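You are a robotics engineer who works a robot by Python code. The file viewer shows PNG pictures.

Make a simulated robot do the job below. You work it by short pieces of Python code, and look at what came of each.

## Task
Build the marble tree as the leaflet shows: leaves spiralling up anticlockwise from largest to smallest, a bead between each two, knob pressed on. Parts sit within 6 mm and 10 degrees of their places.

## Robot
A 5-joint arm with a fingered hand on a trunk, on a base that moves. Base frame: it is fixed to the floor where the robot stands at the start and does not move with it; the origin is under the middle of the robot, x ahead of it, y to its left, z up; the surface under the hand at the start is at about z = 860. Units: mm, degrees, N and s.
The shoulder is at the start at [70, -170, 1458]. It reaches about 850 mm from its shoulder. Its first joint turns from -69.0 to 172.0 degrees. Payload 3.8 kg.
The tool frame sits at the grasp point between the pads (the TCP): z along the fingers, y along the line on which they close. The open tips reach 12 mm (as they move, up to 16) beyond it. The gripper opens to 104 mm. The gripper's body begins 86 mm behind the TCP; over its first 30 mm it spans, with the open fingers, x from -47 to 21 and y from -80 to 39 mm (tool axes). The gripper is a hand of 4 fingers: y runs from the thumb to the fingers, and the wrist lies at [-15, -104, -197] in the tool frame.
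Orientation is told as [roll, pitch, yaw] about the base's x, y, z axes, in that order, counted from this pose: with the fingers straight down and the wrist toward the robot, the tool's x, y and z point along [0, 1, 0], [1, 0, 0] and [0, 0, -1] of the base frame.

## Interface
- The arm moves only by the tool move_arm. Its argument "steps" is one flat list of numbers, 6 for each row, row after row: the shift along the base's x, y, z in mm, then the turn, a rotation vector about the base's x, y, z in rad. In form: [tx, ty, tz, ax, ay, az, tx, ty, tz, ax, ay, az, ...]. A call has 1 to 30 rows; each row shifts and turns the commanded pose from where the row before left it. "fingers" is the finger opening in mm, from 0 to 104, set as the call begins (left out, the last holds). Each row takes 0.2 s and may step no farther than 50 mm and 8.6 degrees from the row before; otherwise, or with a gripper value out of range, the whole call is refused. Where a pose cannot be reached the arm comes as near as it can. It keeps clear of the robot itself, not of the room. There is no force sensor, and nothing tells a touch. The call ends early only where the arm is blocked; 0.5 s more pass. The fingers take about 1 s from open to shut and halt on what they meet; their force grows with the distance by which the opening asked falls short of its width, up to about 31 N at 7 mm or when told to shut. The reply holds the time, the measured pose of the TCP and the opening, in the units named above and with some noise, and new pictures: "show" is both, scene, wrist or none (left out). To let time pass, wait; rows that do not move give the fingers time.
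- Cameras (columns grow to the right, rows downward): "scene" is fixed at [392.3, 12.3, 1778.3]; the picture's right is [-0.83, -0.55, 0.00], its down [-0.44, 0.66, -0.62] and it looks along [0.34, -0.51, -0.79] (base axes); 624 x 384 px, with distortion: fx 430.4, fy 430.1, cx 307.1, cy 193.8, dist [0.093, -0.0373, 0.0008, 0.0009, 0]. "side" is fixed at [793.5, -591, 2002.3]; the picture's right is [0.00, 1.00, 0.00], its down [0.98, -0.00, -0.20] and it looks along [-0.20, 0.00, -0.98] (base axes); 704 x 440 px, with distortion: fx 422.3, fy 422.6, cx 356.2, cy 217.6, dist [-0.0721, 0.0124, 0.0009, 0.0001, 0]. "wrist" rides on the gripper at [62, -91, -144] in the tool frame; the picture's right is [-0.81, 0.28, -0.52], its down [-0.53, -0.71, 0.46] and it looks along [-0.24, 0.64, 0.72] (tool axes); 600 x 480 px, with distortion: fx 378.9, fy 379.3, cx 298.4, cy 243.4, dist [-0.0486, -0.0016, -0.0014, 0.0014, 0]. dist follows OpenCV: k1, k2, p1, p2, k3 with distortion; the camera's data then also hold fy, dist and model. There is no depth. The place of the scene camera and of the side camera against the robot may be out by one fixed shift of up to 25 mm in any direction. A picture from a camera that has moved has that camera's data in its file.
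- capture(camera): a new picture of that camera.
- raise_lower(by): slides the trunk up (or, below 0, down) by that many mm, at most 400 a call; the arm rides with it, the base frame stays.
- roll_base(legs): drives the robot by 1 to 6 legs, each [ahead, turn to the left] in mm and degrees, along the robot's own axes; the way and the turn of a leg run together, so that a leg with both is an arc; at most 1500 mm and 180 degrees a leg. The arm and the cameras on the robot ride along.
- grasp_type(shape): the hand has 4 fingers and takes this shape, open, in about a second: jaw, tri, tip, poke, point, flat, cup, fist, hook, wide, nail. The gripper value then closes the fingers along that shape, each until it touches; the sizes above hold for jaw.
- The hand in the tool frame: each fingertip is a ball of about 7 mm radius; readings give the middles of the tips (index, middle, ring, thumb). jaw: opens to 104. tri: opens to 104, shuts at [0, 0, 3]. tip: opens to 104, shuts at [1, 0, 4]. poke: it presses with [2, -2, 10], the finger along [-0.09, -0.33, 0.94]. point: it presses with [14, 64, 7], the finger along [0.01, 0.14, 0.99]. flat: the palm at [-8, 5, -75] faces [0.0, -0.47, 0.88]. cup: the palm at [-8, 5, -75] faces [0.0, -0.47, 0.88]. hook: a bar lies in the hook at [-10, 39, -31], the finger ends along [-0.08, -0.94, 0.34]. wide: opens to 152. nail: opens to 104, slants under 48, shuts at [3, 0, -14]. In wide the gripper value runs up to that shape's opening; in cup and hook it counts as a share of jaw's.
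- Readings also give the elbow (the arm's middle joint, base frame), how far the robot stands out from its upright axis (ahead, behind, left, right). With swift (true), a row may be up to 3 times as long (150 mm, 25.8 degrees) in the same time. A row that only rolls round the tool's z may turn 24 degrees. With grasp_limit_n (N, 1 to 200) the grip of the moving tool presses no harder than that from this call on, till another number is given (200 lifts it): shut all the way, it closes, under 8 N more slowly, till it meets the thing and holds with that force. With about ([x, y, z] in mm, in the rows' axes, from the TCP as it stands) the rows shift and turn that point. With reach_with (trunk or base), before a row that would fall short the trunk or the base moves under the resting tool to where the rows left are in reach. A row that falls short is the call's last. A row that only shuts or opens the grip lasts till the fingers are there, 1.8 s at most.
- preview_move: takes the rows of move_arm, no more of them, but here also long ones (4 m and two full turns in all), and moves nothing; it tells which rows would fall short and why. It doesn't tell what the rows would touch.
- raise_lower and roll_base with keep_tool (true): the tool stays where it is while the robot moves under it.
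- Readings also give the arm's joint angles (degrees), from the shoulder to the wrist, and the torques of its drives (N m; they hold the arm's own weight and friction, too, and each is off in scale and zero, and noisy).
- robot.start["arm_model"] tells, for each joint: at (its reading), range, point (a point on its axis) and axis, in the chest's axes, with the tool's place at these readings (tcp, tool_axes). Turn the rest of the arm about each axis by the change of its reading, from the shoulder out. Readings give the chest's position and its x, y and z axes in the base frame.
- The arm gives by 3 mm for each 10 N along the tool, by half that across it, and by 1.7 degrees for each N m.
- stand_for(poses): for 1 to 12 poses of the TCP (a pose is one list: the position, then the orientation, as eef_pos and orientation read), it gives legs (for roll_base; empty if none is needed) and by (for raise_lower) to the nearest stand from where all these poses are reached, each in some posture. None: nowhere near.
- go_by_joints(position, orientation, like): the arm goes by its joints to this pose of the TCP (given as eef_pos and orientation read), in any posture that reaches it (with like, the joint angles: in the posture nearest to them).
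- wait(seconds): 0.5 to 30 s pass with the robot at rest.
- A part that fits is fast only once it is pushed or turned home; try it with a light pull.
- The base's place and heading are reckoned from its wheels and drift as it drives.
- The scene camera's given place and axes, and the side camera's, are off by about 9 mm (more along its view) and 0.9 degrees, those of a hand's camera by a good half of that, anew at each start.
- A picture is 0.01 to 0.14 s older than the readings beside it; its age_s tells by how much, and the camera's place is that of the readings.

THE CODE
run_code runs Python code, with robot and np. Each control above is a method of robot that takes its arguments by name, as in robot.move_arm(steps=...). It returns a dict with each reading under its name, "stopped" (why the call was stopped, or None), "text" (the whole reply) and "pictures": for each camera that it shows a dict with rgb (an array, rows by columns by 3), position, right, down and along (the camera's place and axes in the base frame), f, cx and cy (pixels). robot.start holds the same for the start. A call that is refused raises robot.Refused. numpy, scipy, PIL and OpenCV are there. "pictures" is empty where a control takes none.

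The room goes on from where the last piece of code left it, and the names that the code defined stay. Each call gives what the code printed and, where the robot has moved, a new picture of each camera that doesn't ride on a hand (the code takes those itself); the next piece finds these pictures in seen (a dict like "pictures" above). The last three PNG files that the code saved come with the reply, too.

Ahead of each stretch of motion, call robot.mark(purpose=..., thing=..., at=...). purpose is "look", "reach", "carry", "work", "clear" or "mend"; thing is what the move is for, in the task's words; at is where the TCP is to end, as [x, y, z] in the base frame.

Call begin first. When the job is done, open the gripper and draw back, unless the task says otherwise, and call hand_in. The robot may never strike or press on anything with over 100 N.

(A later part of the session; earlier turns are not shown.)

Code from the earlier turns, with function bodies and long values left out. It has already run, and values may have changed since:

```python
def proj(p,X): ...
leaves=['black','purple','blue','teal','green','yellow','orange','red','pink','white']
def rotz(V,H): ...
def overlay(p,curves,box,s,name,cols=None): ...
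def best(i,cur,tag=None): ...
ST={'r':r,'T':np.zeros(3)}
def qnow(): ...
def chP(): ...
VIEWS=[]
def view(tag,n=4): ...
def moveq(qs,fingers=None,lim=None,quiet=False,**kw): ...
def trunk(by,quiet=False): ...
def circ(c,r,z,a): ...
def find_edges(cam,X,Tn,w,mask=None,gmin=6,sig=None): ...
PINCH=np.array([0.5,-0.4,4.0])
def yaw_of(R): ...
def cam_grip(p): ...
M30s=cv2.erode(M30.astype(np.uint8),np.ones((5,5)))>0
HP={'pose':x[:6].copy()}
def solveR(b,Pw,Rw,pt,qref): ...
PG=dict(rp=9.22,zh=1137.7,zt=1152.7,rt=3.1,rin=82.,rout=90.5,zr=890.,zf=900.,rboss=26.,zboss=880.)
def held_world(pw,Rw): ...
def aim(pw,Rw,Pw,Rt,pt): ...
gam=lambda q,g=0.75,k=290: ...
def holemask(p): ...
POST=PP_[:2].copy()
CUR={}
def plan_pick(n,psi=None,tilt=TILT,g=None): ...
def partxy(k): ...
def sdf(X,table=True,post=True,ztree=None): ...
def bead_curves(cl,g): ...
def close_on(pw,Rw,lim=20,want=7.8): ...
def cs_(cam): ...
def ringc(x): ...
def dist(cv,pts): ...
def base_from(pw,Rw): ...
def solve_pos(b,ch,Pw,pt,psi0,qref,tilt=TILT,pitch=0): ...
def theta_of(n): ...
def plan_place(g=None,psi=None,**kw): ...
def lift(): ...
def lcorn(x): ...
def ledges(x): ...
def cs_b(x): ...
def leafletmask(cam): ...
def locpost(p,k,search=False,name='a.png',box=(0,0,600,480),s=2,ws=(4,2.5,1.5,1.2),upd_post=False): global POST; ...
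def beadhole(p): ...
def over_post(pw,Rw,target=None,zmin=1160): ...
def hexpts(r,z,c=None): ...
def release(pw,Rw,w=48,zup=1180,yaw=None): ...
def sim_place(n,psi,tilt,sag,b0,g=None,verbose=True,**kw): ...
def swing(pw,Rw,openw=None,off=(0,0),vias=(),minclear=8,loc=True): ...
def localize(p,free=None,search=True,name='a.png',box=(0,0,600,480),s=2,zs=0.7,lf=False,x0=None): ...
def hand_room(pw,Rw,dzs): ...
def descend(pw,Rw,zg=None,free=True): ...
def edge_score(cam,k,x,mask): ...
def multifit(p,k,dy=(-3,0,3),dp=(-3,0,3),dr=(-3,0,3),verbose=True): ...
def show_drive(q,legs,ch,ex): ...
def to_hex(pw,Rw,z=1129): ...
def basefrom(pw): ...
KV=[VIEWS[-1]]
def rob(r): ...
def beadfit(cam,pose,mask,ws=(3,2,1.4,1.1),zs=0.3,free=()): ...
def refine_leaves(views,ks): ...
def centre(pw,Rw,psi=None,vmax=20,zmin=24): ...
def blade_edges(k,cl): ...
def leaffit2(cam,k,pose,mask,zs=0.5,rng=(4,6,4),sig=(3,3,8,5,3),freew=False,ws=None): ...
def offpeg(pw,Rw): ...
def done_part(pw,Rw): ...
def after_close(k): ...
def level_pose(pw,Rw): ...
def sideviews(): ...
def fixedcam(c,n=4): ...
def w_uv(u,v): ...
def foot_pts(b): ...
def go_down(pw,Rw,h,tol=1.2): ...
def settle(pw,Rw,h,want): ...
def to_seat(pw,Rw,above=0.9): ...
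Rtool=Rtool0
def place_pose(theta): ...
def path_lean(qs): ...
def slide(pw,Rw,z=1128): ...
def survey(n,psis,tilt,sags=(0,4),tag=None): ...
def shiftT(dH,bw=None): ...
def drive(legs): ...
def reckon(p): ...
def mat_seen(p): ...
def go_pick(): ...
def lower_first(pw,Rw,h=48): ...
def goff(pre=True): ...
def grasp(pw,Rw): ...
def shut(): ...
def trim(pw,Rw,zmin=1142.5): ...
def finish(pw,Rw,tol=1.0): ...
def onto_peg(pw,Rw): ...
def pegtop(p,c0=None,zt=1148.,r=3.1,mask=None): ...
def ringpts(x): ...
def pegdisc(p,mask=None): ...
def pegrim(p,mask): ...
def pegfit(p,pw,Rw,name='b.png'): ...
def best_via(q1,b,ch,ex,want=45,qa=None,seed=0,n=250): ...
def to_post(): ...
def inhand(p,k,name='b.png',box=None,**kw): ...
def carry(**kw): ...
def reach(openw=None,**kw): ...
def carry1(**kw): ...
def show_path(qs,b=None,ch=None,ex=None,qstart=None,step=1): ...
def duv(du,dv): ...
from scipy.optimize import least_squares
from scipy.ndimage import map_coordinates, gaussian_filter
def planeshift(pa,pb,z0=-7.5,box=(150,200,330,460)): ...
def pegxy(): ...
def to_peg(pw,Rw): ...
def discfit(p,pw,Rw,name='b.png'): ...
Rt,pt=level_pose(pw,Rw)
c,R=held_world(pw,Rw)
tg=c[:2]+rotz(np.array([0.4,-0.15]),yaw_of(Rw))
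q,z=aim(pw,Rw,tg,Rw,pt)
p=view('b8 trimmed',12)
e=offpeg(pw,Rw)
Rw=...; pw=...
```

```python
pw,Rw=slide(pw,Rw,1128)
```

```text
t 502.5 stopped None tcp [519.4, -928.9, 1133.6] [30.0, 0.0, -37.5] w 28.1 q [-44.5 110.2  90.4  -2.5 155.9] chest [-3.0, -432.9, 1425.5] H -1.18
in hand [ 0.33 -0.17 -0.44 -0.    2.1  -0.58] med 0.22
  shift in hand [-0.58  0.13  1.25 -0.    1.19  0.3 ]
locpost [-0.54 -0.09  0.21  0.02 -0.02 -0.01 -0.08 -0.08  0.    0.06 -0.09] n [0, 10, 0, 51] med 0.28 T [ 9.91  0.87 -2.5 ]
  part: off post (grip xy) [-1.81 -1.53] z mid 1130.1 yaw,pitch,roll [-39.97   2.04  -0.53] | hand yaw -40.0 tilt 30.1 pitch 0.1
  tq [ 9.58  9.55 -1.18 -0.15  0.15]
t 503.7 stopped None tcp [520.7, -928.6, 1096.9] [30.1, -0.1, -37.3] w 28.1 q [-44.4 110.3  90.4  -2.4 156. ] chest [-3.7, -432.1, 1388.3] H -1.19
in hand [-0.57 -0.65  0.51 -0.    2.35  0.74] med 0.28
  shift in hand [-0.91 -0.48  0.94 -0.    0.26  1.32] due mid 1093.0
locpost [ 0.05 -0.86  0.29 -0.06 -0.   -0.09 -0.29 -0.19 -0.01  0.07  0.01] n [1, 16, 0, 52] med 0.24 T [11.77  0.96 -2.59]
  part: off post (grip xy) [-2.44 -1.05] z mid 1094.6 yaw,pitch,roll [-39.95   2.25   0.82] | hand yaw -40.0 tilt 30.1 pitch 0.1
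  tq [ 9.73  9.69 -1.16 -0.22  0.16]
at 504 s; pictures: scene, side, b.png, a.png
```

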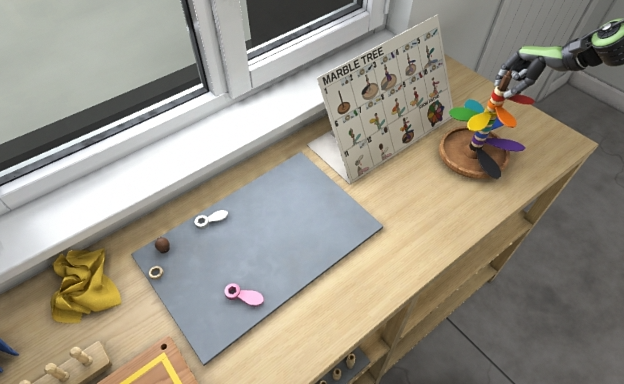

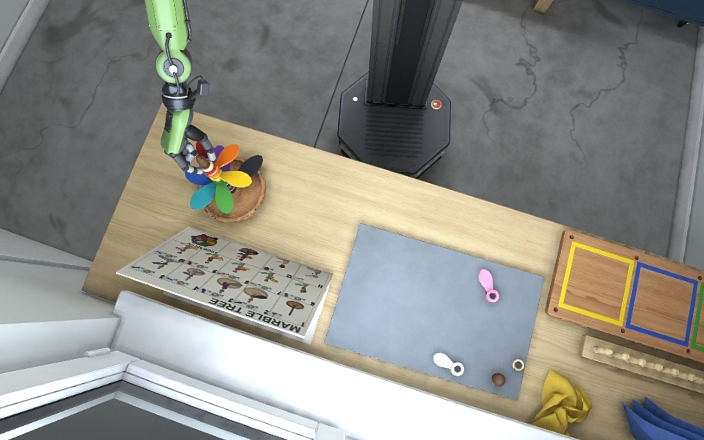

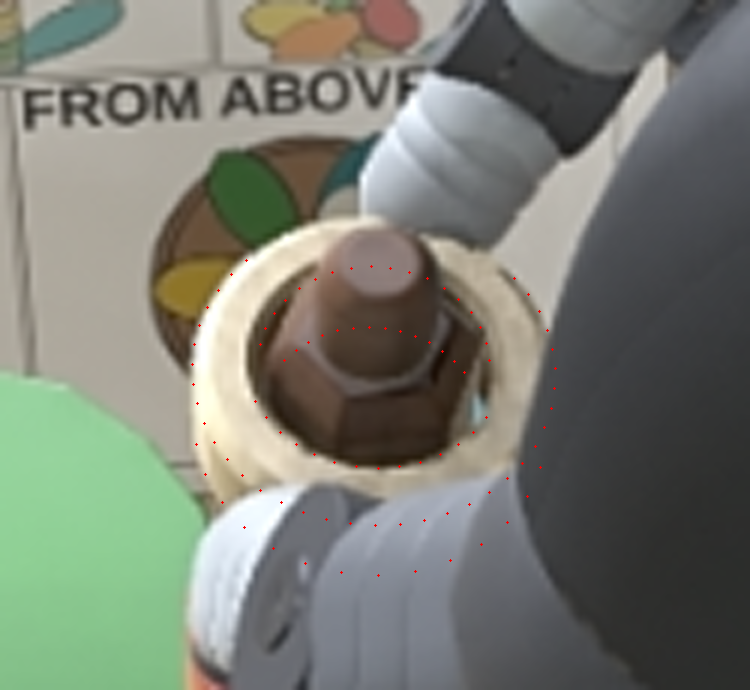

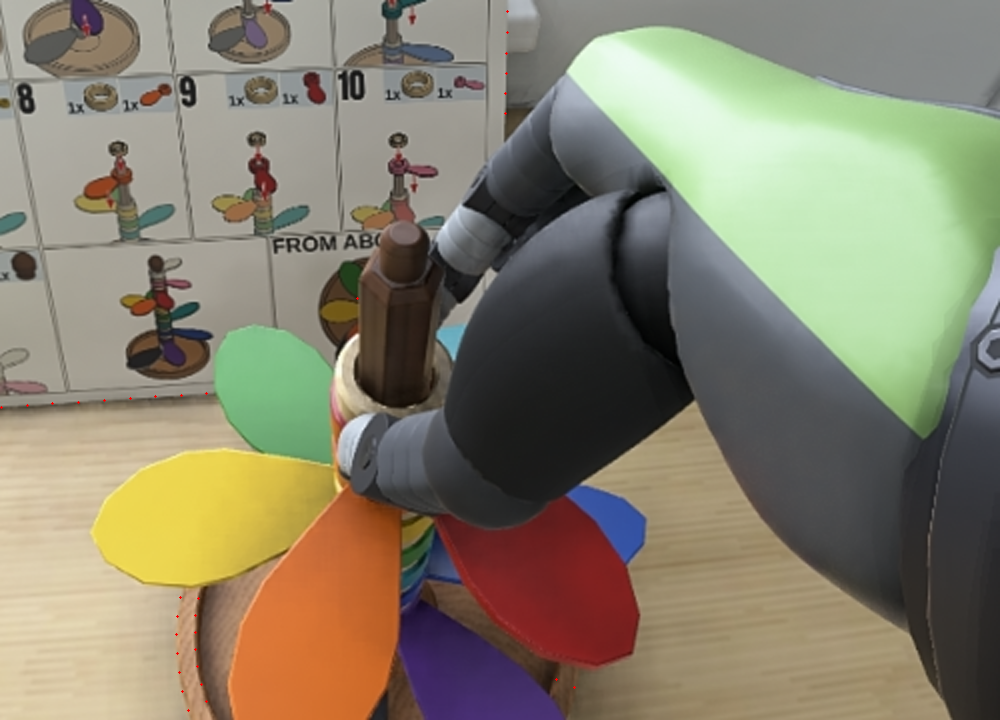

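```python
pw,Rw=done_part(pw,Rw)
g=survey(16,(-91,-85,-79,-73,-67),34,tag=-105); print(g)
```

```text
t 505.1 stopped None tcp [520.8, -928.9, 1096.4] [30.1, 0.0, -37.3] w 47.4 q [-44.4 110.2  90.4  -2.4 155.9] chest [-3.5, -432.6, 1388.3] H -1.19
tips [0.2, 30.2, 3.5] [-0.5, -32.2, 3.4] tq [9.38, 10.22, 1.1, -1.46, 0.23, -0.12, 0.22]
t 506.7 stopped None tcp [519.7, -930.6, 1181.5] [30.1, 0.0, -37.3] w 47.8 q [-44.4 110.2  90.4  -2.4 155.9] chest [-2.7, -432.6, 1473.3] H -1.19
locpost [ 0.73  0.16  0.72  0.04 -0.01  0.05 -0.73 -0.2  -0.   -0.04 -0.01] n [5, 7, 0, 59] med 0.33 T [12.37  0.89 -2.54]
pinch [ 491.85 -948.87 1178.79]
pink   pick  uvH [ 124. -406.   83.] ch 1384.0 q [ 18.  48.  30. -70. 148.] psi -79.0 tag -105.0 rel [ 272. -752. -505.] arc [13. 87. -1.]
pink   place uvH [ 100. -450.    3.] ch 1390.0 q [-42. 105.  78.  21. 140.] psi -18.0 tag -105.0 rel [ 506. -512. -285.] arc [-54. -80.  -1.]
b7     pick  uvH [ 195. -285.   84.] ch 1248.0 q [-50.  80.  38.  18. 161.] psi 0.0 tag 0.0 rel [ 236. -833. -369.] arc [208.  81.  -1.]
b7     place uvH [ 176. -313.   -9.] ch 1399.0 q [-42. 105.  76.  24. 140.] psi -30.0 tag 0.0 rel [ 505. -524. -280.] arc [-39. -93.  -1.]
white  pick  uvH [ 197. -300.   61.] ch 1352.0 q [ 23.  48.  33. -45. 114.] psi -58.0 tag -130.0 rel [ 423. -754. -473.] arc [26. 70. -4.]
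white  place uvH [    2. -1022.    55.] ch 1423.0 q [-44. 100.  63.  23. 147.] psi 17.0 tag -130.0 rel [ 475. -632. -293.] arc [-749.   -5.    0.]
arc 13 86.8 (resid -1) cost 3.9 q [ 20.  50.  36. -84. 156.] z -455 [-471 -434] dq 6.5 gap 111
pink psi -91 tag -105.0 drive clear 31 swing clear 123 fingers 157.1 hover z 1019
     psi -91 tilt 34 sag 0 -> place yaw -32.1 tilt 33.1 pitch 0.3 arc -72 -80.5 (resid -2) cost 2.7 q [-42. 104.  86.   4. 150.] z -298 [-316 -278] dq 3.8 gap 112
     psi -91 tilt 34 sag 4 -> place yaw -32.0 tilt 29.3 pitch 1.6 arc -63 -81.6 (resid -2) cost 2.7 q [-43. 107.  88.   1. 149.] z -300 [-318 -282] dq 3.8 gap 111
arc 13 86.8 (resid -1) cost 3.6 q [ 17.  49.  37. -78. 154.] z -479 [-492 -461] dq 6.2 gap 111
pink psi -85 tag -105.0 drive clear 31 swing clear 99 fingers 160.4 hover z 995
     psi -85 tilt 34 sag 0 -> place yaw -26.1 tilt 33.0 pitch 0.2 arc -54 -80.5 (resid -2) cost 2.5 q [-41. 102.  81.  14. 144.] z -296 [-315 -276] dq 3.6 gap 111
     psi -85 tilt 34 sag 4 -> place yaw -26.1 tilt 29.1 pitch 1.1 arc -63 -80.5 (resid -2) cost 2.5 q [-43. 105.  84.   9. 144.] z -301 [-319 -282] dq 3.6 gap 112
arc 13 86.8 (resid -1) cost 3.5 q [ 13.  48.  38. -73. 153.] z -498 [-511 -481] dq 6.0 gap 111
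pink psi -79 tag -105.0 drive clear 31 swing clear 79 fingers 163.7 hover z 976
     psi -79 tilt 34 sag 0 -> place yaw -20.1 tilt 33.0 pitch 0.1 arc -54 -80.5 (resid -2) cost 2.5 q [-40. 104.  77.  23. 142.] z -278 [-298 -256] dq 3.5 gap 111
     psi -79 tilt 34 sag 4 -> place yaw -20.1 tilt 29.0 pitch 0.6 arc -54 -80.5 (resid -2) cost 2.4 q [-42. 105.  79.  18. 141.] z -292 [-310 -271] dq 3.5 gap 111
arc 13 86.8 (resid -1) cost 3.3 q [  9.  48.  39. -67. 152.] z -513 [-525 -498] dq 5.7 gap 111
pink psi -73 tag -105.0 drive clear 31 swing clear 64 fingers 163.5 hover z 960
     psi -73 tilt 34 sag 0 -> place yaw -14.1 tilt 33.0 pitch 0.0 arc -54 -78.2 (resid -2) cost 2.5 q [-41. 101.  72.  31. 137.] z -283 [-302 -262] dq 3.3 gap 111
     psi -73 tilt 34 sag 4 -> place yaw -14.1 tilt 29.0 pitch 0.1 arc -54 -80.5 (resid -2) cost 2.5 q [-42. 107.  75.  27. 138.] z -272 [-292 -250] dq 3.4 gap 111
arc 13 86.8 (resid -1) cost 3.1 q [  6.  48.  41. -62. 150.] z -525 [-537 -511] dq 5.4 gap 111
pink psi -67 tag -105.0 drive clear 31 swing clear 52 fingers 161.2 hover z 948
     psi -67 tilt 34 sag 0 -> place yaw -8.1 tilt 33.0 pitch -0.1 arc -54 -76.0 (resid -2) cost 2.6 q [-41. 100.  67.  39. 133.] z -284 [-302 -263] dq 3.1 gap 111
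     psi -67 tilt 34 sag 4 -> place yaw -8.1 tilt 29.0 pitch -0.5 arc -54 -77.1 (resid -2) cost 2.5 q [-43. 103.  69.  34. 133.] z -288 [-306 -268] dq 3.2 gap 111
[   0.14 -424.76   83.04 1384.14   18.     47.5    30.5   -70.23  147.68  -78.8  -105.      2.6   272.09 -752.05 -505.28]
at 507 s; pictures: scene, side, a.png
```

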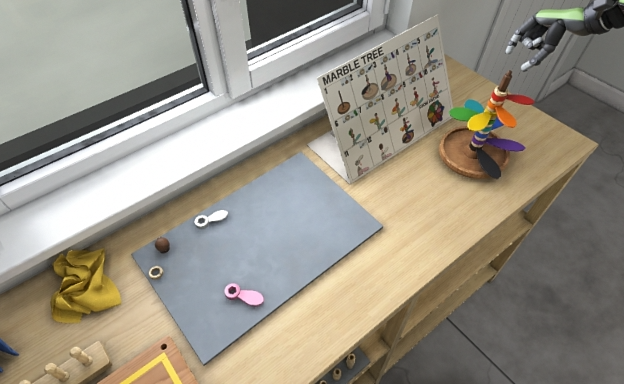

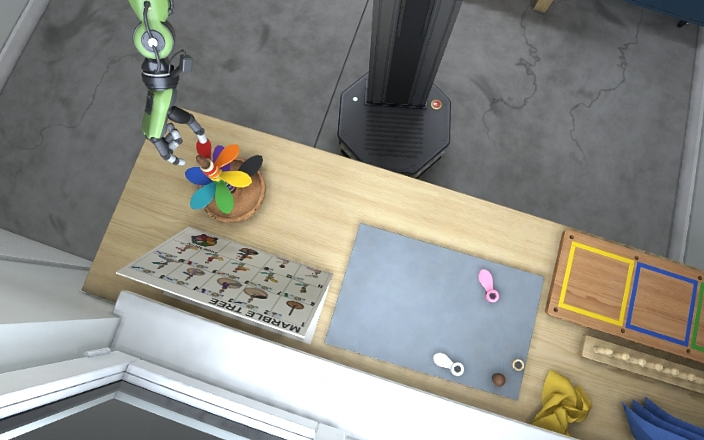

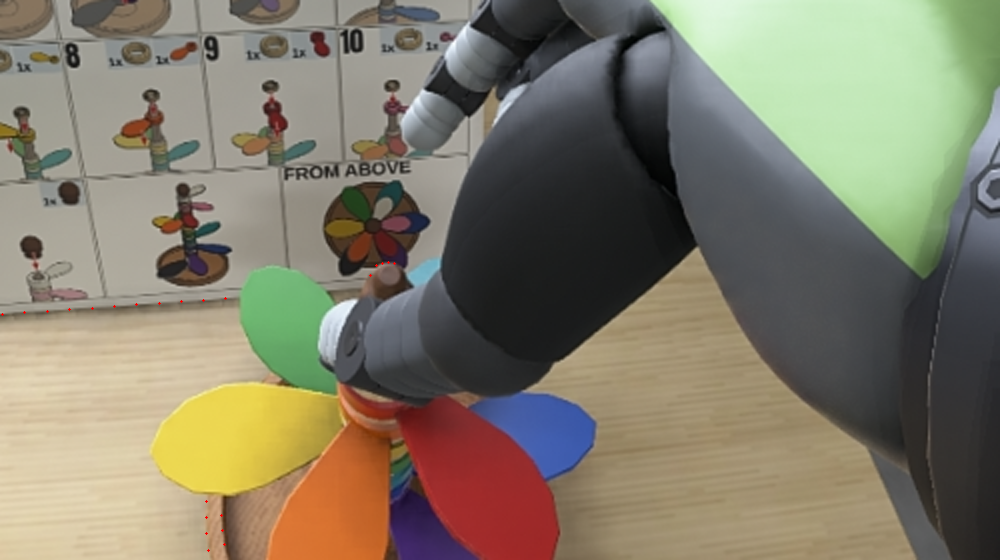

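```python
pv=[v for v in VIEWS if v['tag']=='red lifted'][-1]; cg=cam_grip(pv)
uvs=[]
for rel in (-83,-95,-105):
    x,mm,X=leaffit2(cg,'pink',np.array([0,-1.5,0,rel,0,0.]),M30s,ws=(0.2,),zs=0.01); uvs.append(proj(cg,X))
overlay(gam(pv,.8,265),uvs,(240,230,520,480),4,'a.png',cols=[(255,0,0),(0,200,0),(0,100,255)])
for psi in (-62,-56):
    plan_pick(16,psi,34,g); sim_place(16,psi,34,2,CUR['arc'][3],best(33,g,g[10]))
```

```text
arc 13 86.8 (resid -1) cost 2.9 q [  3.  48.  42. -57. 149.] z -533 [-544 -520] dq 5.0 gap 111
pink psi -62 tag -105.0 drive clear 31 swing clear 44 fingers 159.4 hover z 940
psi -62 tilt 34 sag 2 -> place yaw -3.1 tilt 31.0 pitch -0.5 arc -54 -76.0 (resid -2) cost 2.7 q [-42. 103.  64.  44. 131.] z -269 [-289 -248] dq 3.2 gap 111
arc 13 86.8 (resid -1) cost 2.7 q [ -0.  48.  43. -52. 147.] z -541 [-551 -529] dq 4.6 gap 111
pink psi -56 tag -105.0 drive clear 31 swing clear 36 fingers 157.6 hover z 933
psi -56 tilt 34 sag 2 -> place yaw 2.9 tilt 31.1 pitch -0.8 arc -54 -72.6 (resid -2) cost 3.1 q [-44. 100.  57.  52. 127.] z -276 [-295 -254] dq 3.5 gap 110
at 507 s; pictures: a.png
```

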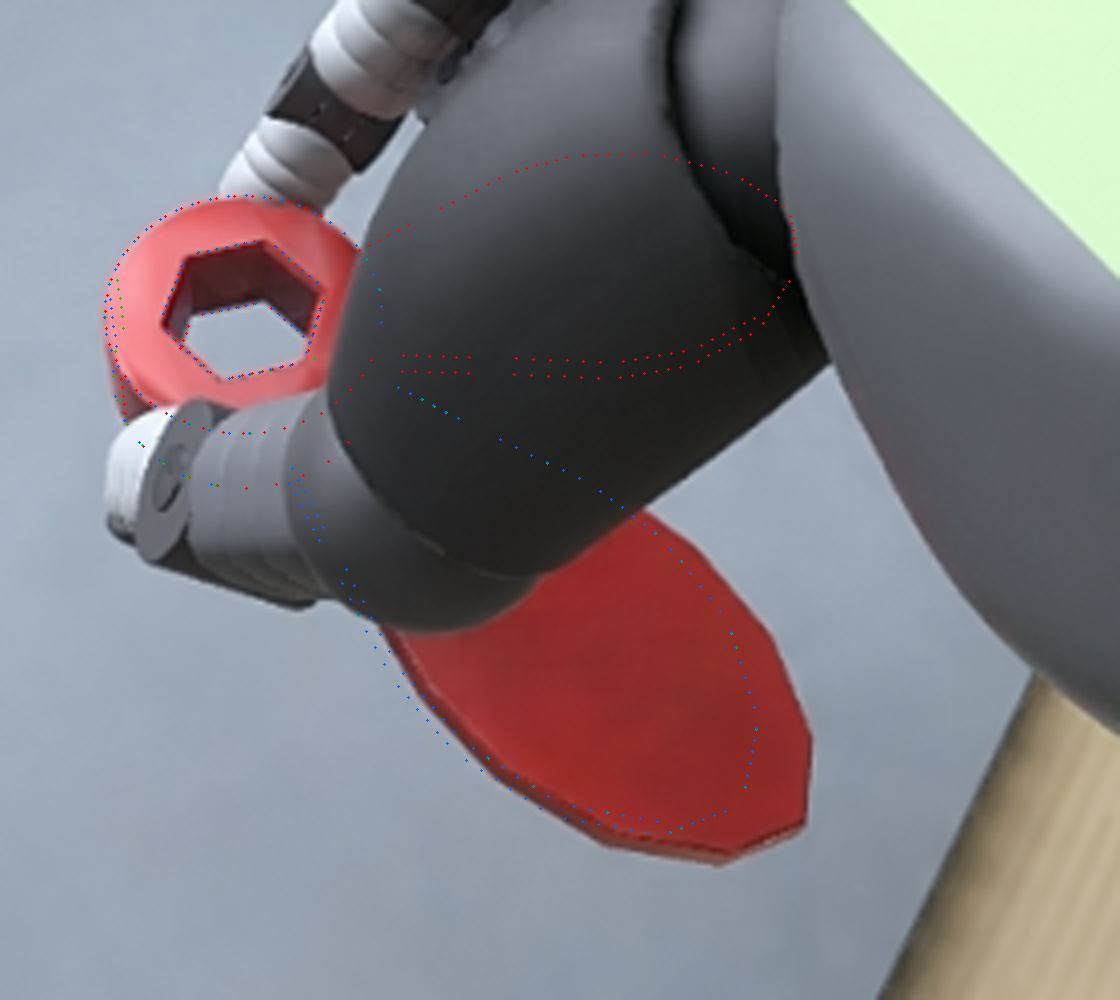

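```python
plan_pick(16,-62,34,g); o=CUR['arc']; show_drive(qnow(),[o[1:3]],chP()[2],None)
pw,Rw=go_pick(); KV.append(VIEWS[-1])
b=basefrom(pw); q,z=solveR(b,partxy('pink')+goff(),Rtool(-62,34),PINCH,CUR['arc'][4]); print(q,z+chP()[2])
vs=best_via(q,b,chP()[2],None,n=400); show_path(vs+[q],b,step=2)
```

```text
arc 13 86.8 (resid -1) cost 2.9 q [  3.  48.  42. -57. 149.] z -533 [-544 -520] dq 5.0 gap 111
pink psi -62 tag -105.0 drive clear 31 swing clear 44 fingers 159.4 hover z 940
[(31, 18), (62, 7), (89, 18), (145, 7), (154, 0), (174, 9), (222, 10), (282, 18), (282, 18), (282, 18), (282, 18), (281, 17), (285, 17)] gap [148. 144. 144. 148. 157. 138. 123. 114. 110. 111. 117. 119. 112.]
t 510.9 stopped None tcp [520.0, 82.4, 1180.9] [30.2, -0.1, 50.8] w 47.8 q [-44.4 110.1  90.3  -2.3 155.8] chest [5.9, -424.3, 1474.2] H 87.01
seen 0 base [  -0.54 -423.25   82.97] planned [  -0.64 -423.82   83.04]
[  2.79  47.58  41.79 -57.36 148.55] 941.1782305882464
plain: clear 81 len 689 lean 24 | via [array([-42.,  80.,  88., -20., 142.])] clear 45 len 447 lean 5
[-44. 108.  90.  -3. 155.] tcp [ 519.  199. 1175.] min 277 17 lean 0
[-44.  97.  90.  -9. 149.] tcp [ 566.  165. 1132.] min 231 18 lean 2
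[-43.  86.  89. -15. 143.] tcp [ 613.  122. 1082.] min 181 18 lean 2
[-41.  75.  86. -24. 142.] tcp [ 659.   78. 1038.] min 137 18 lean 2
[-36.  67.  81. -31. 142.] tcp [ 708.   48. 1008.] min 107 18 lean 3
[-28.  60.  73. -38. 143.] tcp [751.  26. 985.] min 83 18 lean 4
[-19.  54.  64. -45. 144.] tcp [784.   9. 964.] min 63 18 lean 5
[ -9.  50.  54. -51. 146.] tcp [805.  -3. 950.] min 49 18 lean 4
[  1.  48.  44. -56. 148.] tcp [816.  -8. 944.] min 45 18 lean 4
least 45
at 511 s; pictures: scene, side
```

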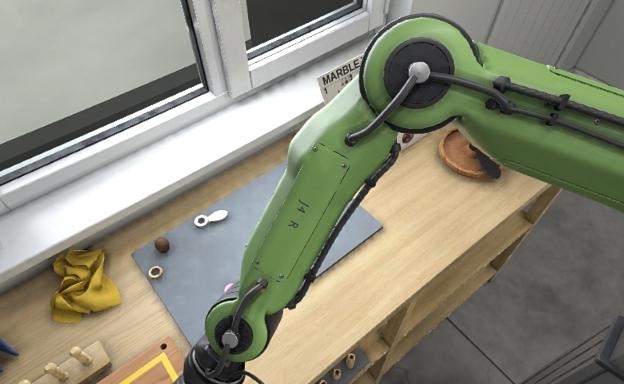

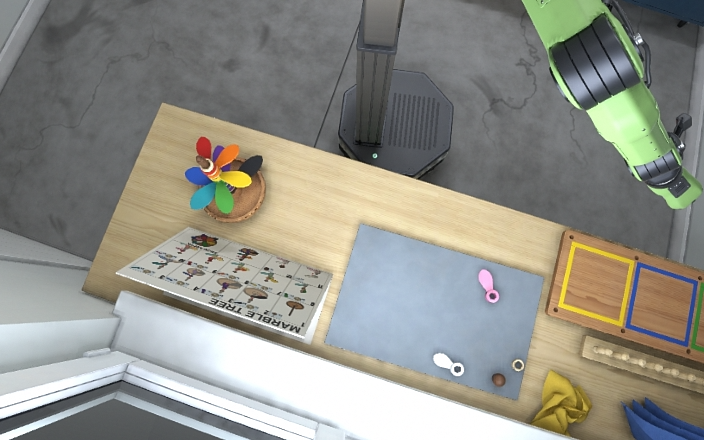

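```python
pw,Rw=swing(pw,Rw,openw=47,off=goff(),vias=vs); KV.append(VIEWS[-1])
```

```text
to [  2.79  47.58  41.79 -57.36 148.55] hover z 941 clear 45
t 515.6 stopped None tcp [771.2, -194.5, 945.0] [34.1, 0.0, -58.0] w 47.8 q [  2.9  47.7  41.7 -57.4 148.4] chest [5.6, -424.2, 1474.2] H 86.97
loc [-0.53  0.47 -1.03  0.03  0.1   0.07  0.    0.    0.  ] n 158 med 0.16 T [22.63 -0.06 -3.97] pinch [ 780.57 -245.56  940.7 ] yaw -62.0 tilt 34.0 pitch 0.0
  pinch off part (grip xy) [0.23 0.96] above mat 70.3
at 516 s; pictures: scene, side, b.png
```

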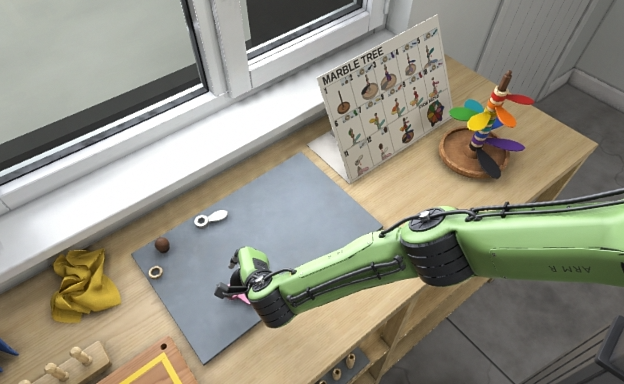

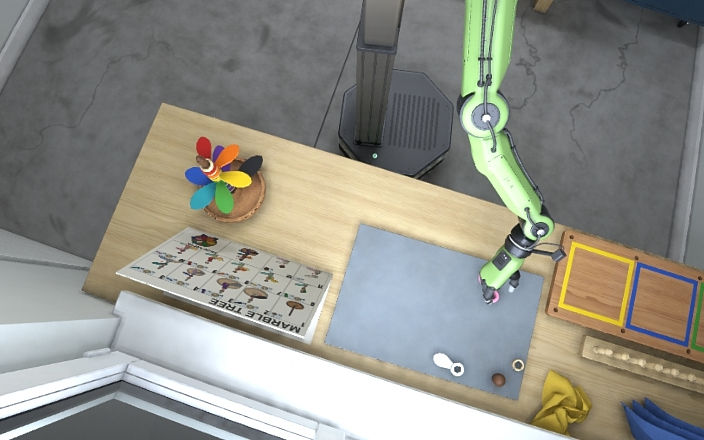

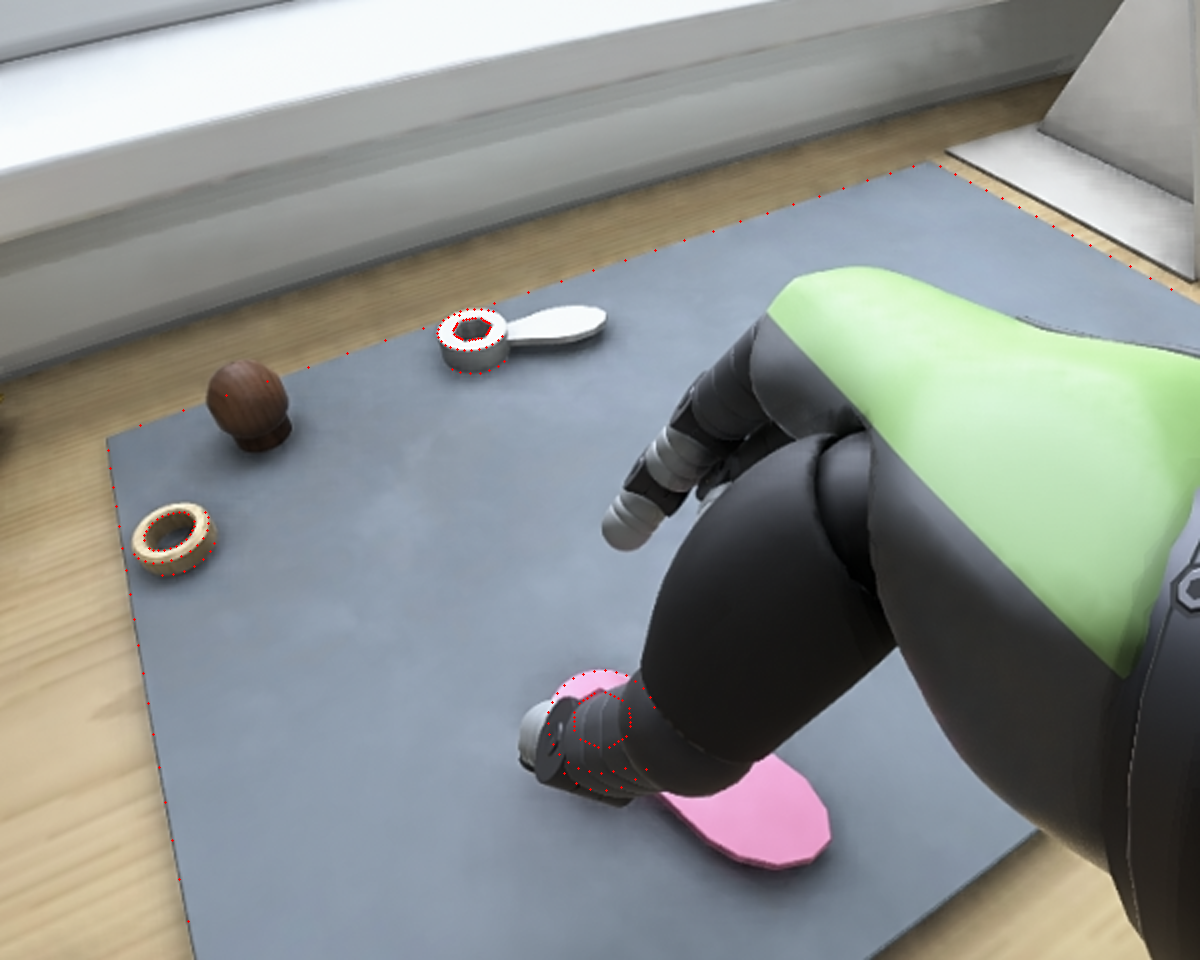

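```python
pw,Rw=go_down(pw,Rw,7.5); KV.append(VIEWS[-1]); ok=grasp(pw,Rw); print(ok)
```

```text
t 516.9 stopped None tcp [771.5, -193.7, 881.2] [34.1, 0.0, -58.0] w 47.9 q [  2.9  47.7  41.7 -57.4 148.4] chest [6.1, -424.6, 1411.1] H 86.97
dtq [-0.89 -0.59  0.01  0.03  0.09]
loc [-0.2   0.21 -0.71 -0.01  0.05  0.17  0.6  -0.4  -0.5 ] n 209 med 0.22 T [21.71 -2.06 -3.8 ] pinch [ 780.4  -245.67  877.9 ] yaw -61.8 tilt 34.0 pitch 0.0
  pinch off part (grip xy) [-0.39  0.42] above mat 7.5
  pinch off part (grip xy) [-0.39  0.42] above mat 7.5
t 518.6 stopped None tcp [771.3, -193.9, 880.9] [34.1, 0.0, -58.0] w 27.8 q [  2.9  47.6  41.7 -57.4 148.4] chest [6.1, -424.5, 1411.1] H 86.97
tips [1.2, 19.9, 3.6] [-0.2, -22.9, 3.6] tq [4.43, 14.91, 1.12, 3.27, 0.23, 0.03, 0.21]
loc [-0.13 -0.07 -0.43  0.01  0.08  0.02  0.    0.    0.  ] n 160 med 0.16 T [21.49 -2.37 -3.78] pinch [ 779.93 -245.82  877.76] yaw -61.8 tilt 34.0 pitch -0.0
expected [  -0.8     0.06   -0.02 -100.92   -2.18    1.28]
in hand [ -1.09  -0.44  -0.07 -98.7   -1.28   0.18] med 0.11
arc -53 -76.1 (resid 0) cost 2.6 q [-42. 101.  66.  41. 131.] z -278 [-296 -257] dq 3.1 gap 110
place yaw -4.6 tilt 31.3 pitch 0.0 chest 1462 swing clear 22 lean 19 drive clear 17
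clear at seat 15.0 chest low 1382
True
at 519 s; pictures: scene, side, a.png, b.png
```

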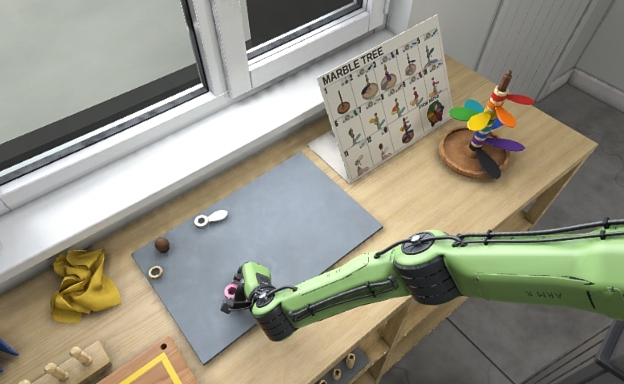

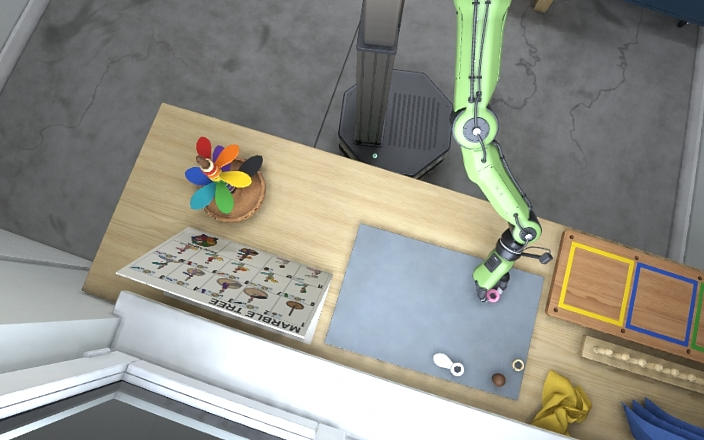

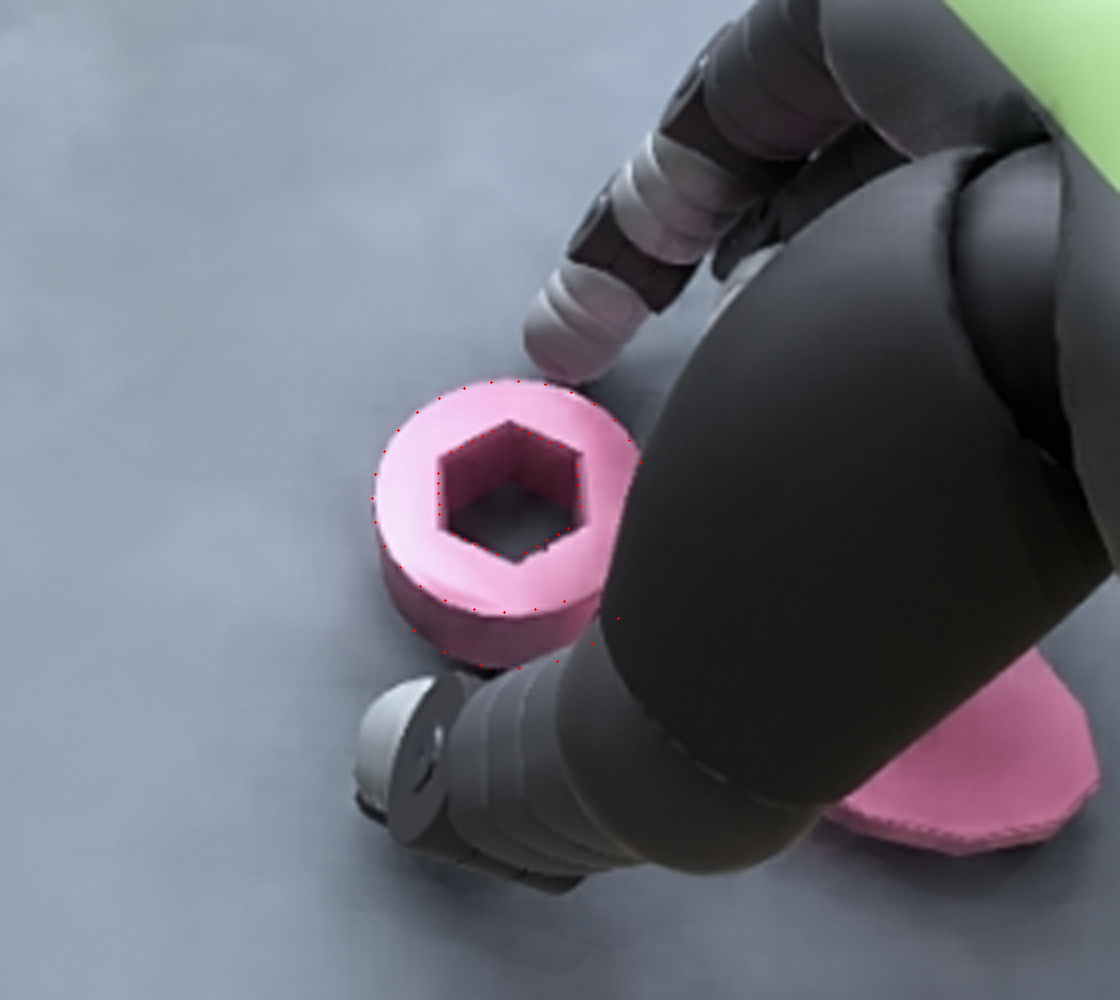

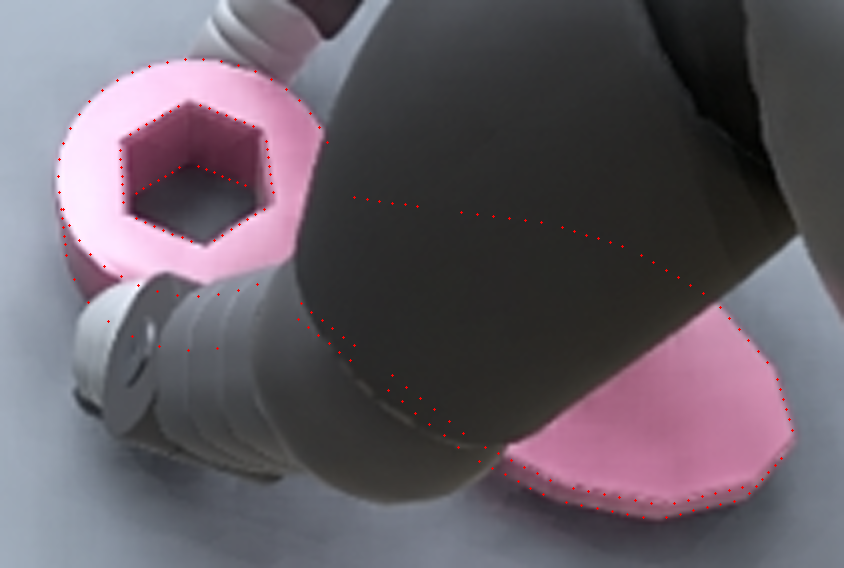

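```python
pw,Rw=carry()
if pw is not None:
    pw,Rw=onto_peg(pw,Rw); print('off peg',offpeg(pw,Rw),theta_of(16)%360)
```

```text
arc -53 -76.1 (resid 0) cost 2.6 q [-42. 101.  66.  41. 131.] z -278 [-296 -257] dq 3.1 gap 110
place yaw -4.6 tilt 31.3 pitch 0.0 chest 1462 swing clear 22 lean 19 drive clear 17
clear at seat 15.0 chest low 1382
t 519.8 stopped None tcp [770.4, -194.6, 931.2] [34.1, -0.3, -58.0] w 28.4 q [  2.6  47.8  42.5 -58.  148.6] chest [6.4, -424.8, 1460.0] H 86.97
[-0.2, 20.7, 3.8] [-0.2, -22.9, 3.6]
in hand [ -1.    -0.41  -0.01 -98.35  -1.06   0.04] med 0.14
arc -53 -76.1 (resid 0) cost 2.6 q [-42. 101.  66.  40. 131.] z -281 [-300 -261] dq 3.1 gap 109
place yaw -5.0 tilt 31.1 pitch 0.1 chest 1465 swing clear 28 lean 19 drive clear 17
clear at seat 15.0 chest low 1385
arrive z 1179
plain: clear 39 len 554 lean 19 | via [array([-31.,  64.,  66., -19., 141.])] clear 16 len 382 lean 6
t 524.2 stopped None tcp [579.5, 8.5, 1182.2] [30.9, 0.1, 75.1] w 28.4 q [-42.3 101.2  66.4  40.1 130.7] chest [5.3, -424.2, 1460.5] H 86.97
t 528.0 stopped None tcp [523.0, -926.7, 1182.2] [31.0, 0.1, -2.3] w 28.4 q [-42.2 101.2  66.4  40.  130.8] chest [-24.9, -461.5, 1461.2] H 9.64
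in hand [ -0.36  -0.51  -0.19 -98.68  -0.7   -0.18] med 0.14
locpost [-4.34 -2.09  0.58  0.   -0.01 -0.26  0.19 -0.37  0.    0.03  0.1 ] n [0, 9, 89, 64] med 0.2 T [10.64 -0.81 -2.72]
  part: off post (grip xy) [-3.35 -1.11] z mid 1178.9 yaw,pitch,roll [-103.74    0.23   -0.35] | hand yaw -5.1 tilt 30.9 pitch -0.0
base [ -36.16 -460.6     6.91] planned [ -34.67 -461.34    7.06]
aim [-41.93 101.76  66.24  40.24 130.8 ] 1183.7898097140262
t 529.4 stopped None tcp [526.0, -926.1, 1185.6] [30.7, -0.2, -1.8] w 28.4 q [-42.  101.6  66.1  40.4 130.7] chest [-26.3, -462.0, 1460.1] H 9.67
in hand [ -0.34  -0.47  -0.29 -98.44  -0.35   0.03] med 0.18
locpost [ 0.9  -0.71  0.78 -0.02 -0.02  0.02  0.14 -0.24 -0.   -0.01  0.1 ] n [0, 8, 99, 64] med 0.24 T [11.09 -1.44 -2.7 ]
  part: off post (grip xy) [-0.3  -0.72] z mid 1183.0 yaw,pitch,roll [-102.93    0.36    0.2 ] | hand yaw -4.5 tilt 30.7 pitch 0.3
t 530.5 stopped None tcp [526.8, -924.8, 1153.2] [30.5, -0.3, -1.9] w 28.4 q [-42.1 101.6  66.5  39.9 130.6] chest [-26.3, -461.3, 1428.4] H 9.67
in hand [ -0.22  -0.44  -0.41 -98.72  -0.66  -0.15] med 0.15
locpost [-1.1  -0.73  1.    0.   -0.05 -0.04  0.13 -0.36 -0.    0.05  0.07] n [0, 9, 79, 72] med 0.2 T [10.55 -1.46 -2.75]
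  part: off post (grip xy) [-0.94 -0.06] z mid 1149.7 yaw,pitch,roll [-103.34   -0.09    0.08] | hand yaw -4.6 tilt 30.5 pitch 0.3
  part off peg: disc [1.41 0.04] 7 rim [-2.05 -0.91] 22 post [-0.94 -0.06]
off peg [-0.94 -0.06] 256.70000000000005
at 530 s; pictures: scene, side, a.png, b.png
```

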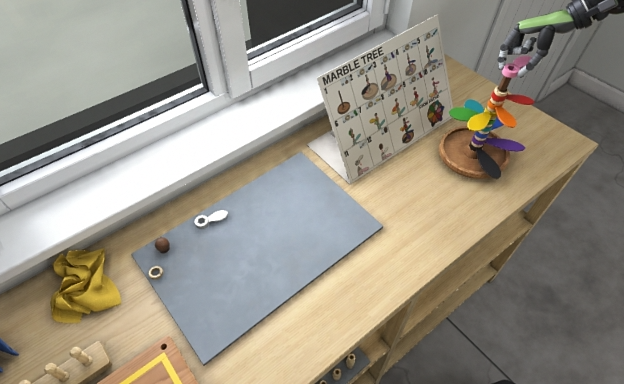

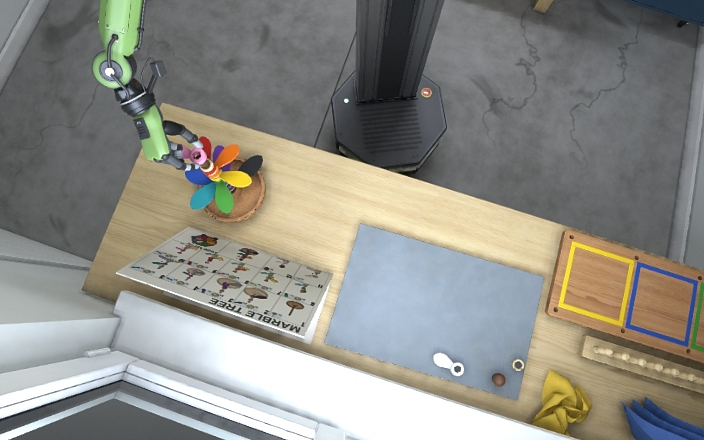

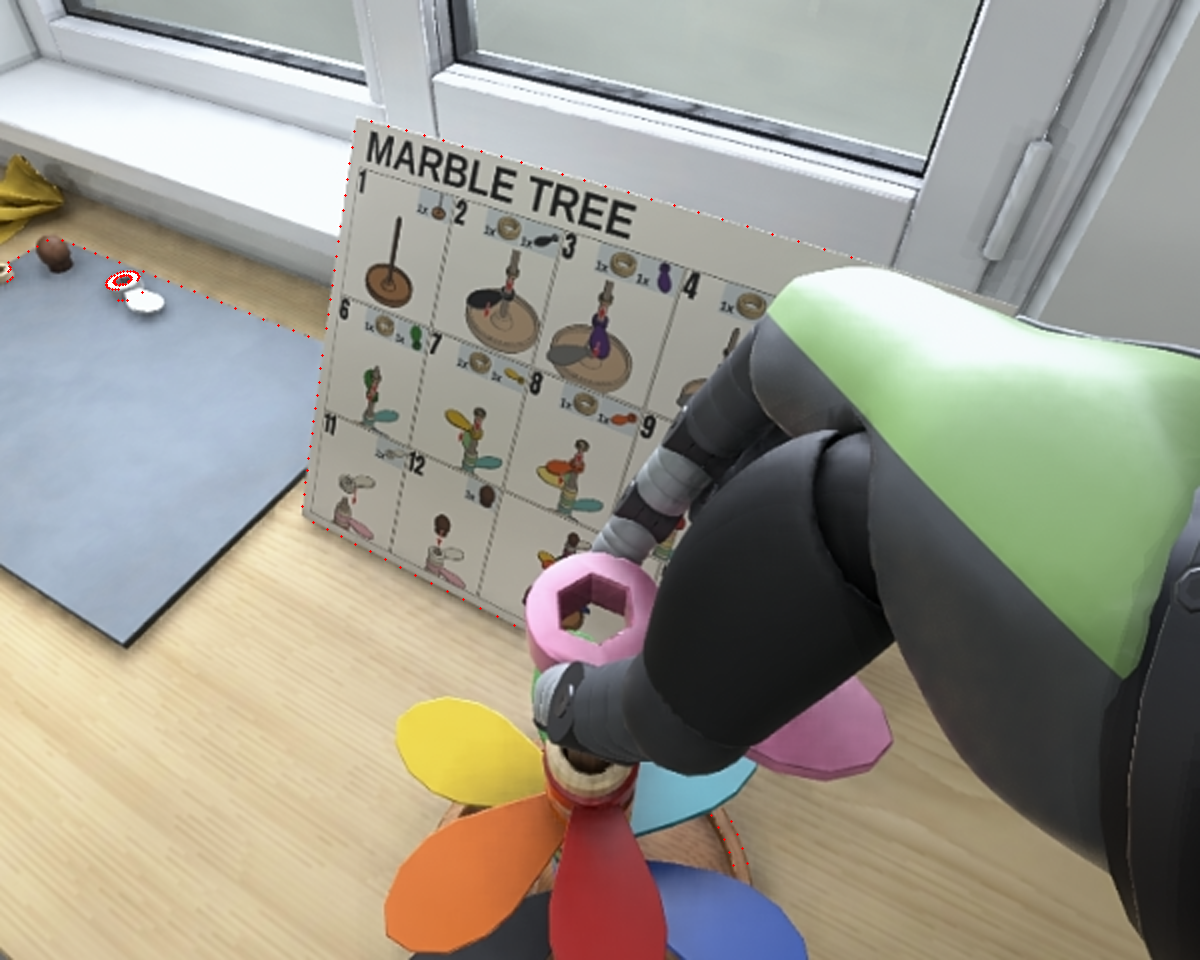

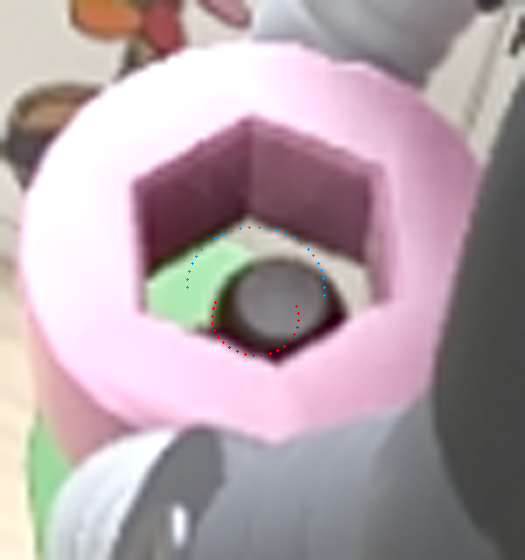

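```python
def pegsearch(p,mask):
    cam=p['cam']; az=np.degrees(np.arctan2(*(cam['position'][:2]-POST)[::-1])); img=gaussian_filter(np.asarray(p['rgb'],float).mean(2),0.5); best_=None
    a=az+np.linspace(-120,120,19); a2=az+180+np.linspace(-90,90,15)
    S=lambda X:(lambda uv:map_coordinates(img,[uv[:,1],uv[:,0]],order=1))(proj(cam,X))
    for dx in np.arange(-4,4.01,.25):
        for dy in np.arange(-4,4.01,.25):
            c=POST+[dx,dy]; i=S(circ(c,2.4,1148.,a)[0]); o=S(circ(c,4.0,1147.6,a)[0]); ri=S(circ(c,PG['rt']-0.5,PG['zt'],a2)[0]); ro=S(circ(c,PG['rt']+0.9,PG['zt'],a2)[0])
            s=np.clip(i-o,-10,25).mean()+0.5*np.clip(ro-ri,-10,30).mean()-0.5*i.std()
            if best_ is None or s>best_[0]: best_=(s,c)
    return best_[1]
def pegdisc(p,mask=None,c0=None):
    cam=p['cam']; az=np.degrees(np.arctan2(*(cam['position'][:2]-POST)[::-1])); c0=pegsearch(p,mask) if c0 is None else c0; c=c0.copy(); cv=lambda c:circ(c,3.13,1148.,az+np.linspace(-110,110,21))
    for w in(1.6,1.3):
        e,n,ok=find_edges(cam,*cv(c),w,mask,gmin=3); o=least_squares(lambda c:np.r_[rob((((proj(cam,cv(c)[0])-e)*n).sum(1)/.35)[ok]),(c-c0)/2],c); c=o.x
    CUR['c0']=c
    return c,ok.sum(),proj(cam,cv(c)[0])
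def pegrim(p,mask):
    cam=p['cam']; az=np.degrees(np.arctan2(*(cam['position'][:2]-POST)[::-1])); c0=CUR['c0']; c=c0.copy(); cv=lambda c:circ(c,PG['rt'],PG['zt'],az+180+np.linspace(-95,95,25))
    for w in(1.6,1.3):
        e,n,ok=find_edges(cam,*cv(c),w,mask,gmin=4); o=least_squares(lambda c:np.r_[(((proj(cam,cv(c)[0])-e)*n).sum(1)/.4)[ok],(c-c0)/2],c,loss='cauchy'); c=o.x
    return c,ok.sum(),proj(cam,cv(c)[0])
def pegfit(p,pw,Rw,name='b.png'):
    m=holemask(p) if HP['k'] in leaves else beadhole(p); c1,n1,u1=pegdisc(p,m); c2,n2,u2=pegrim(p,m); h,R=held_world(pw,Rw); g=lambda c:rotz(h[:2]-c,-yaw_of(Rw))
    print('  part off peg: disc',g(c1),n1,'rim',g(c2),n2,'post',g(POST))
    if name: overlay(gam(p,.65),[u1,u2],(260,270,335,350),7,name,cols=[(255,0,0),(0,160,255)])
    return 0.7*c1+0.3*c2 if (n1>=10 and n2>=12 and np.linalg.norm(c1-c2)<0.8) else (c1 if n1>=10 else c2)
CUR['peg']=pegfit(VIEWS[-1],pw,Rw); print(offpeg(pw,Rw))
```

```text
part off peg: disc [-0.57  1.39] 18 rim [-0.1   1.48] 23 post [-0.94 -0.06]
[-0.43  1.42]
at 530 s; pictures: b.png
```

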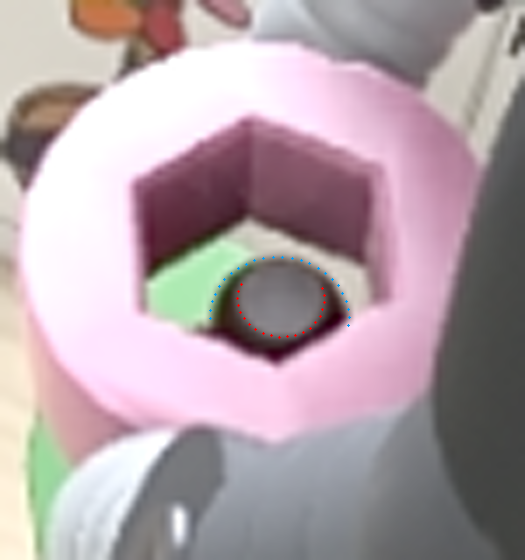

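```python
pw,Rw=trim(pw,Rw); print('off',offpeg(pw,Rw))
if np.linalg.norm(offpeg(pw,Rw))<0.95: pw,Rw=slide(pw,Rw,1130)
```

```text
aim [-42.07 101.74  66.06  40.44 130.79] 1151.6205497952753
t 531.0 stopped None tcp [525.9, -925.6, 1154.3] [30.6, -0.3, -1.9] w 28.4 q [-42.1 101.6  65.9  40.5 130.7] chest [-26.0, -461.8, 1428.4] H 9.67
in hand [ -0.22  -0.45  -0.42 -98.66  -0.55  -0.09] med 0.15
locpost [-0.07 -0.71  0.66  0.01 -0.03  0.08  0.11 -0.21 -0.   -0.04  0.12] n [0, 9, 80, 72] med 0.22 T [ 8.98 -2.67 -2.66]
  part: off post (grip xy) [-1.49 -2.12] z mid 1151.1 yaw,pitch,roll [-103.21    0.13    0.11] | hand yaw -4.5 tilt 30.6 pitch 0.3
  part off peg: disc [-0.79 -0.7 ] 15 rim [-0.22 -0.67] 22 post [-1.49 -2.12]
off [-0.62 -0.69]
t 531.9 stopped None tcp [526.8, -927.0, 1134.5] [30.5, -0.3, -1.9] w 28.5 q [-42.  101.7  66.1  40.3 130.7] chest [-25.8, -460.8, 1408.4] H 9.68
in hand [ -0.48  -0.38   0.2  -98.64  -0.39  -0.55] med 0.15
  shift in hand [-0.27  0.07  0.62  0.02  0.16 -0.46]
locpost [-0.54  0.24  0.32 -0.01 -0.   -0.07  0.2  -0.43  0.    0.05  0.11] n [0, 9, 77, 73] med 0.2 T [ 9.36 -1.43 -2.73]
  part: off post (grip xy) [-1.53 -1.41] z mid 1131.2 yaw,pitch,roll [-103.24    0.18   -0.3 ] | hand yaw -4.6 tilt 30.5 pitch 0.3
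  tq [ 7.02 11.8  -1.83  0.18  0.15]
t 533.0 stopped None tcp [527.0, -927.3, 1109.4] [30.6, -0.3, -2.0] w 27.9 q [-42.  101.8  66.   40.5 130.8] chest [-26.7, -460.8, 1382.0] H 9.67
in hand [ -0.95  -0.51   0.38 -97.21  -0.16  -1.52] med 0.21
  shift in hand [-0.47 -0.13  0.19  1.43  0.23 -0.97] due mid 1105.5
locpost [ 0.47 -0.08  0.27  0.03 -0.01  0.01  0.13 -0.2   0.    0.02  0.06] n [0, 9, 78, 73] med 0.21 T [ 9.55 -1.39 -2.72]
  part: off post (grip xy) [-1.67 -1.68] z mid 1106.5 yaw,pitch,roll [-101.8     0.48   -1.28] | hand yaw -4.6 tilt 30.6 pitch 0.3
  tq [ 7.03 11.83 -1.89  0.09  0.14]
at 533 s; pictures: scene, side, b.png, a.png
```

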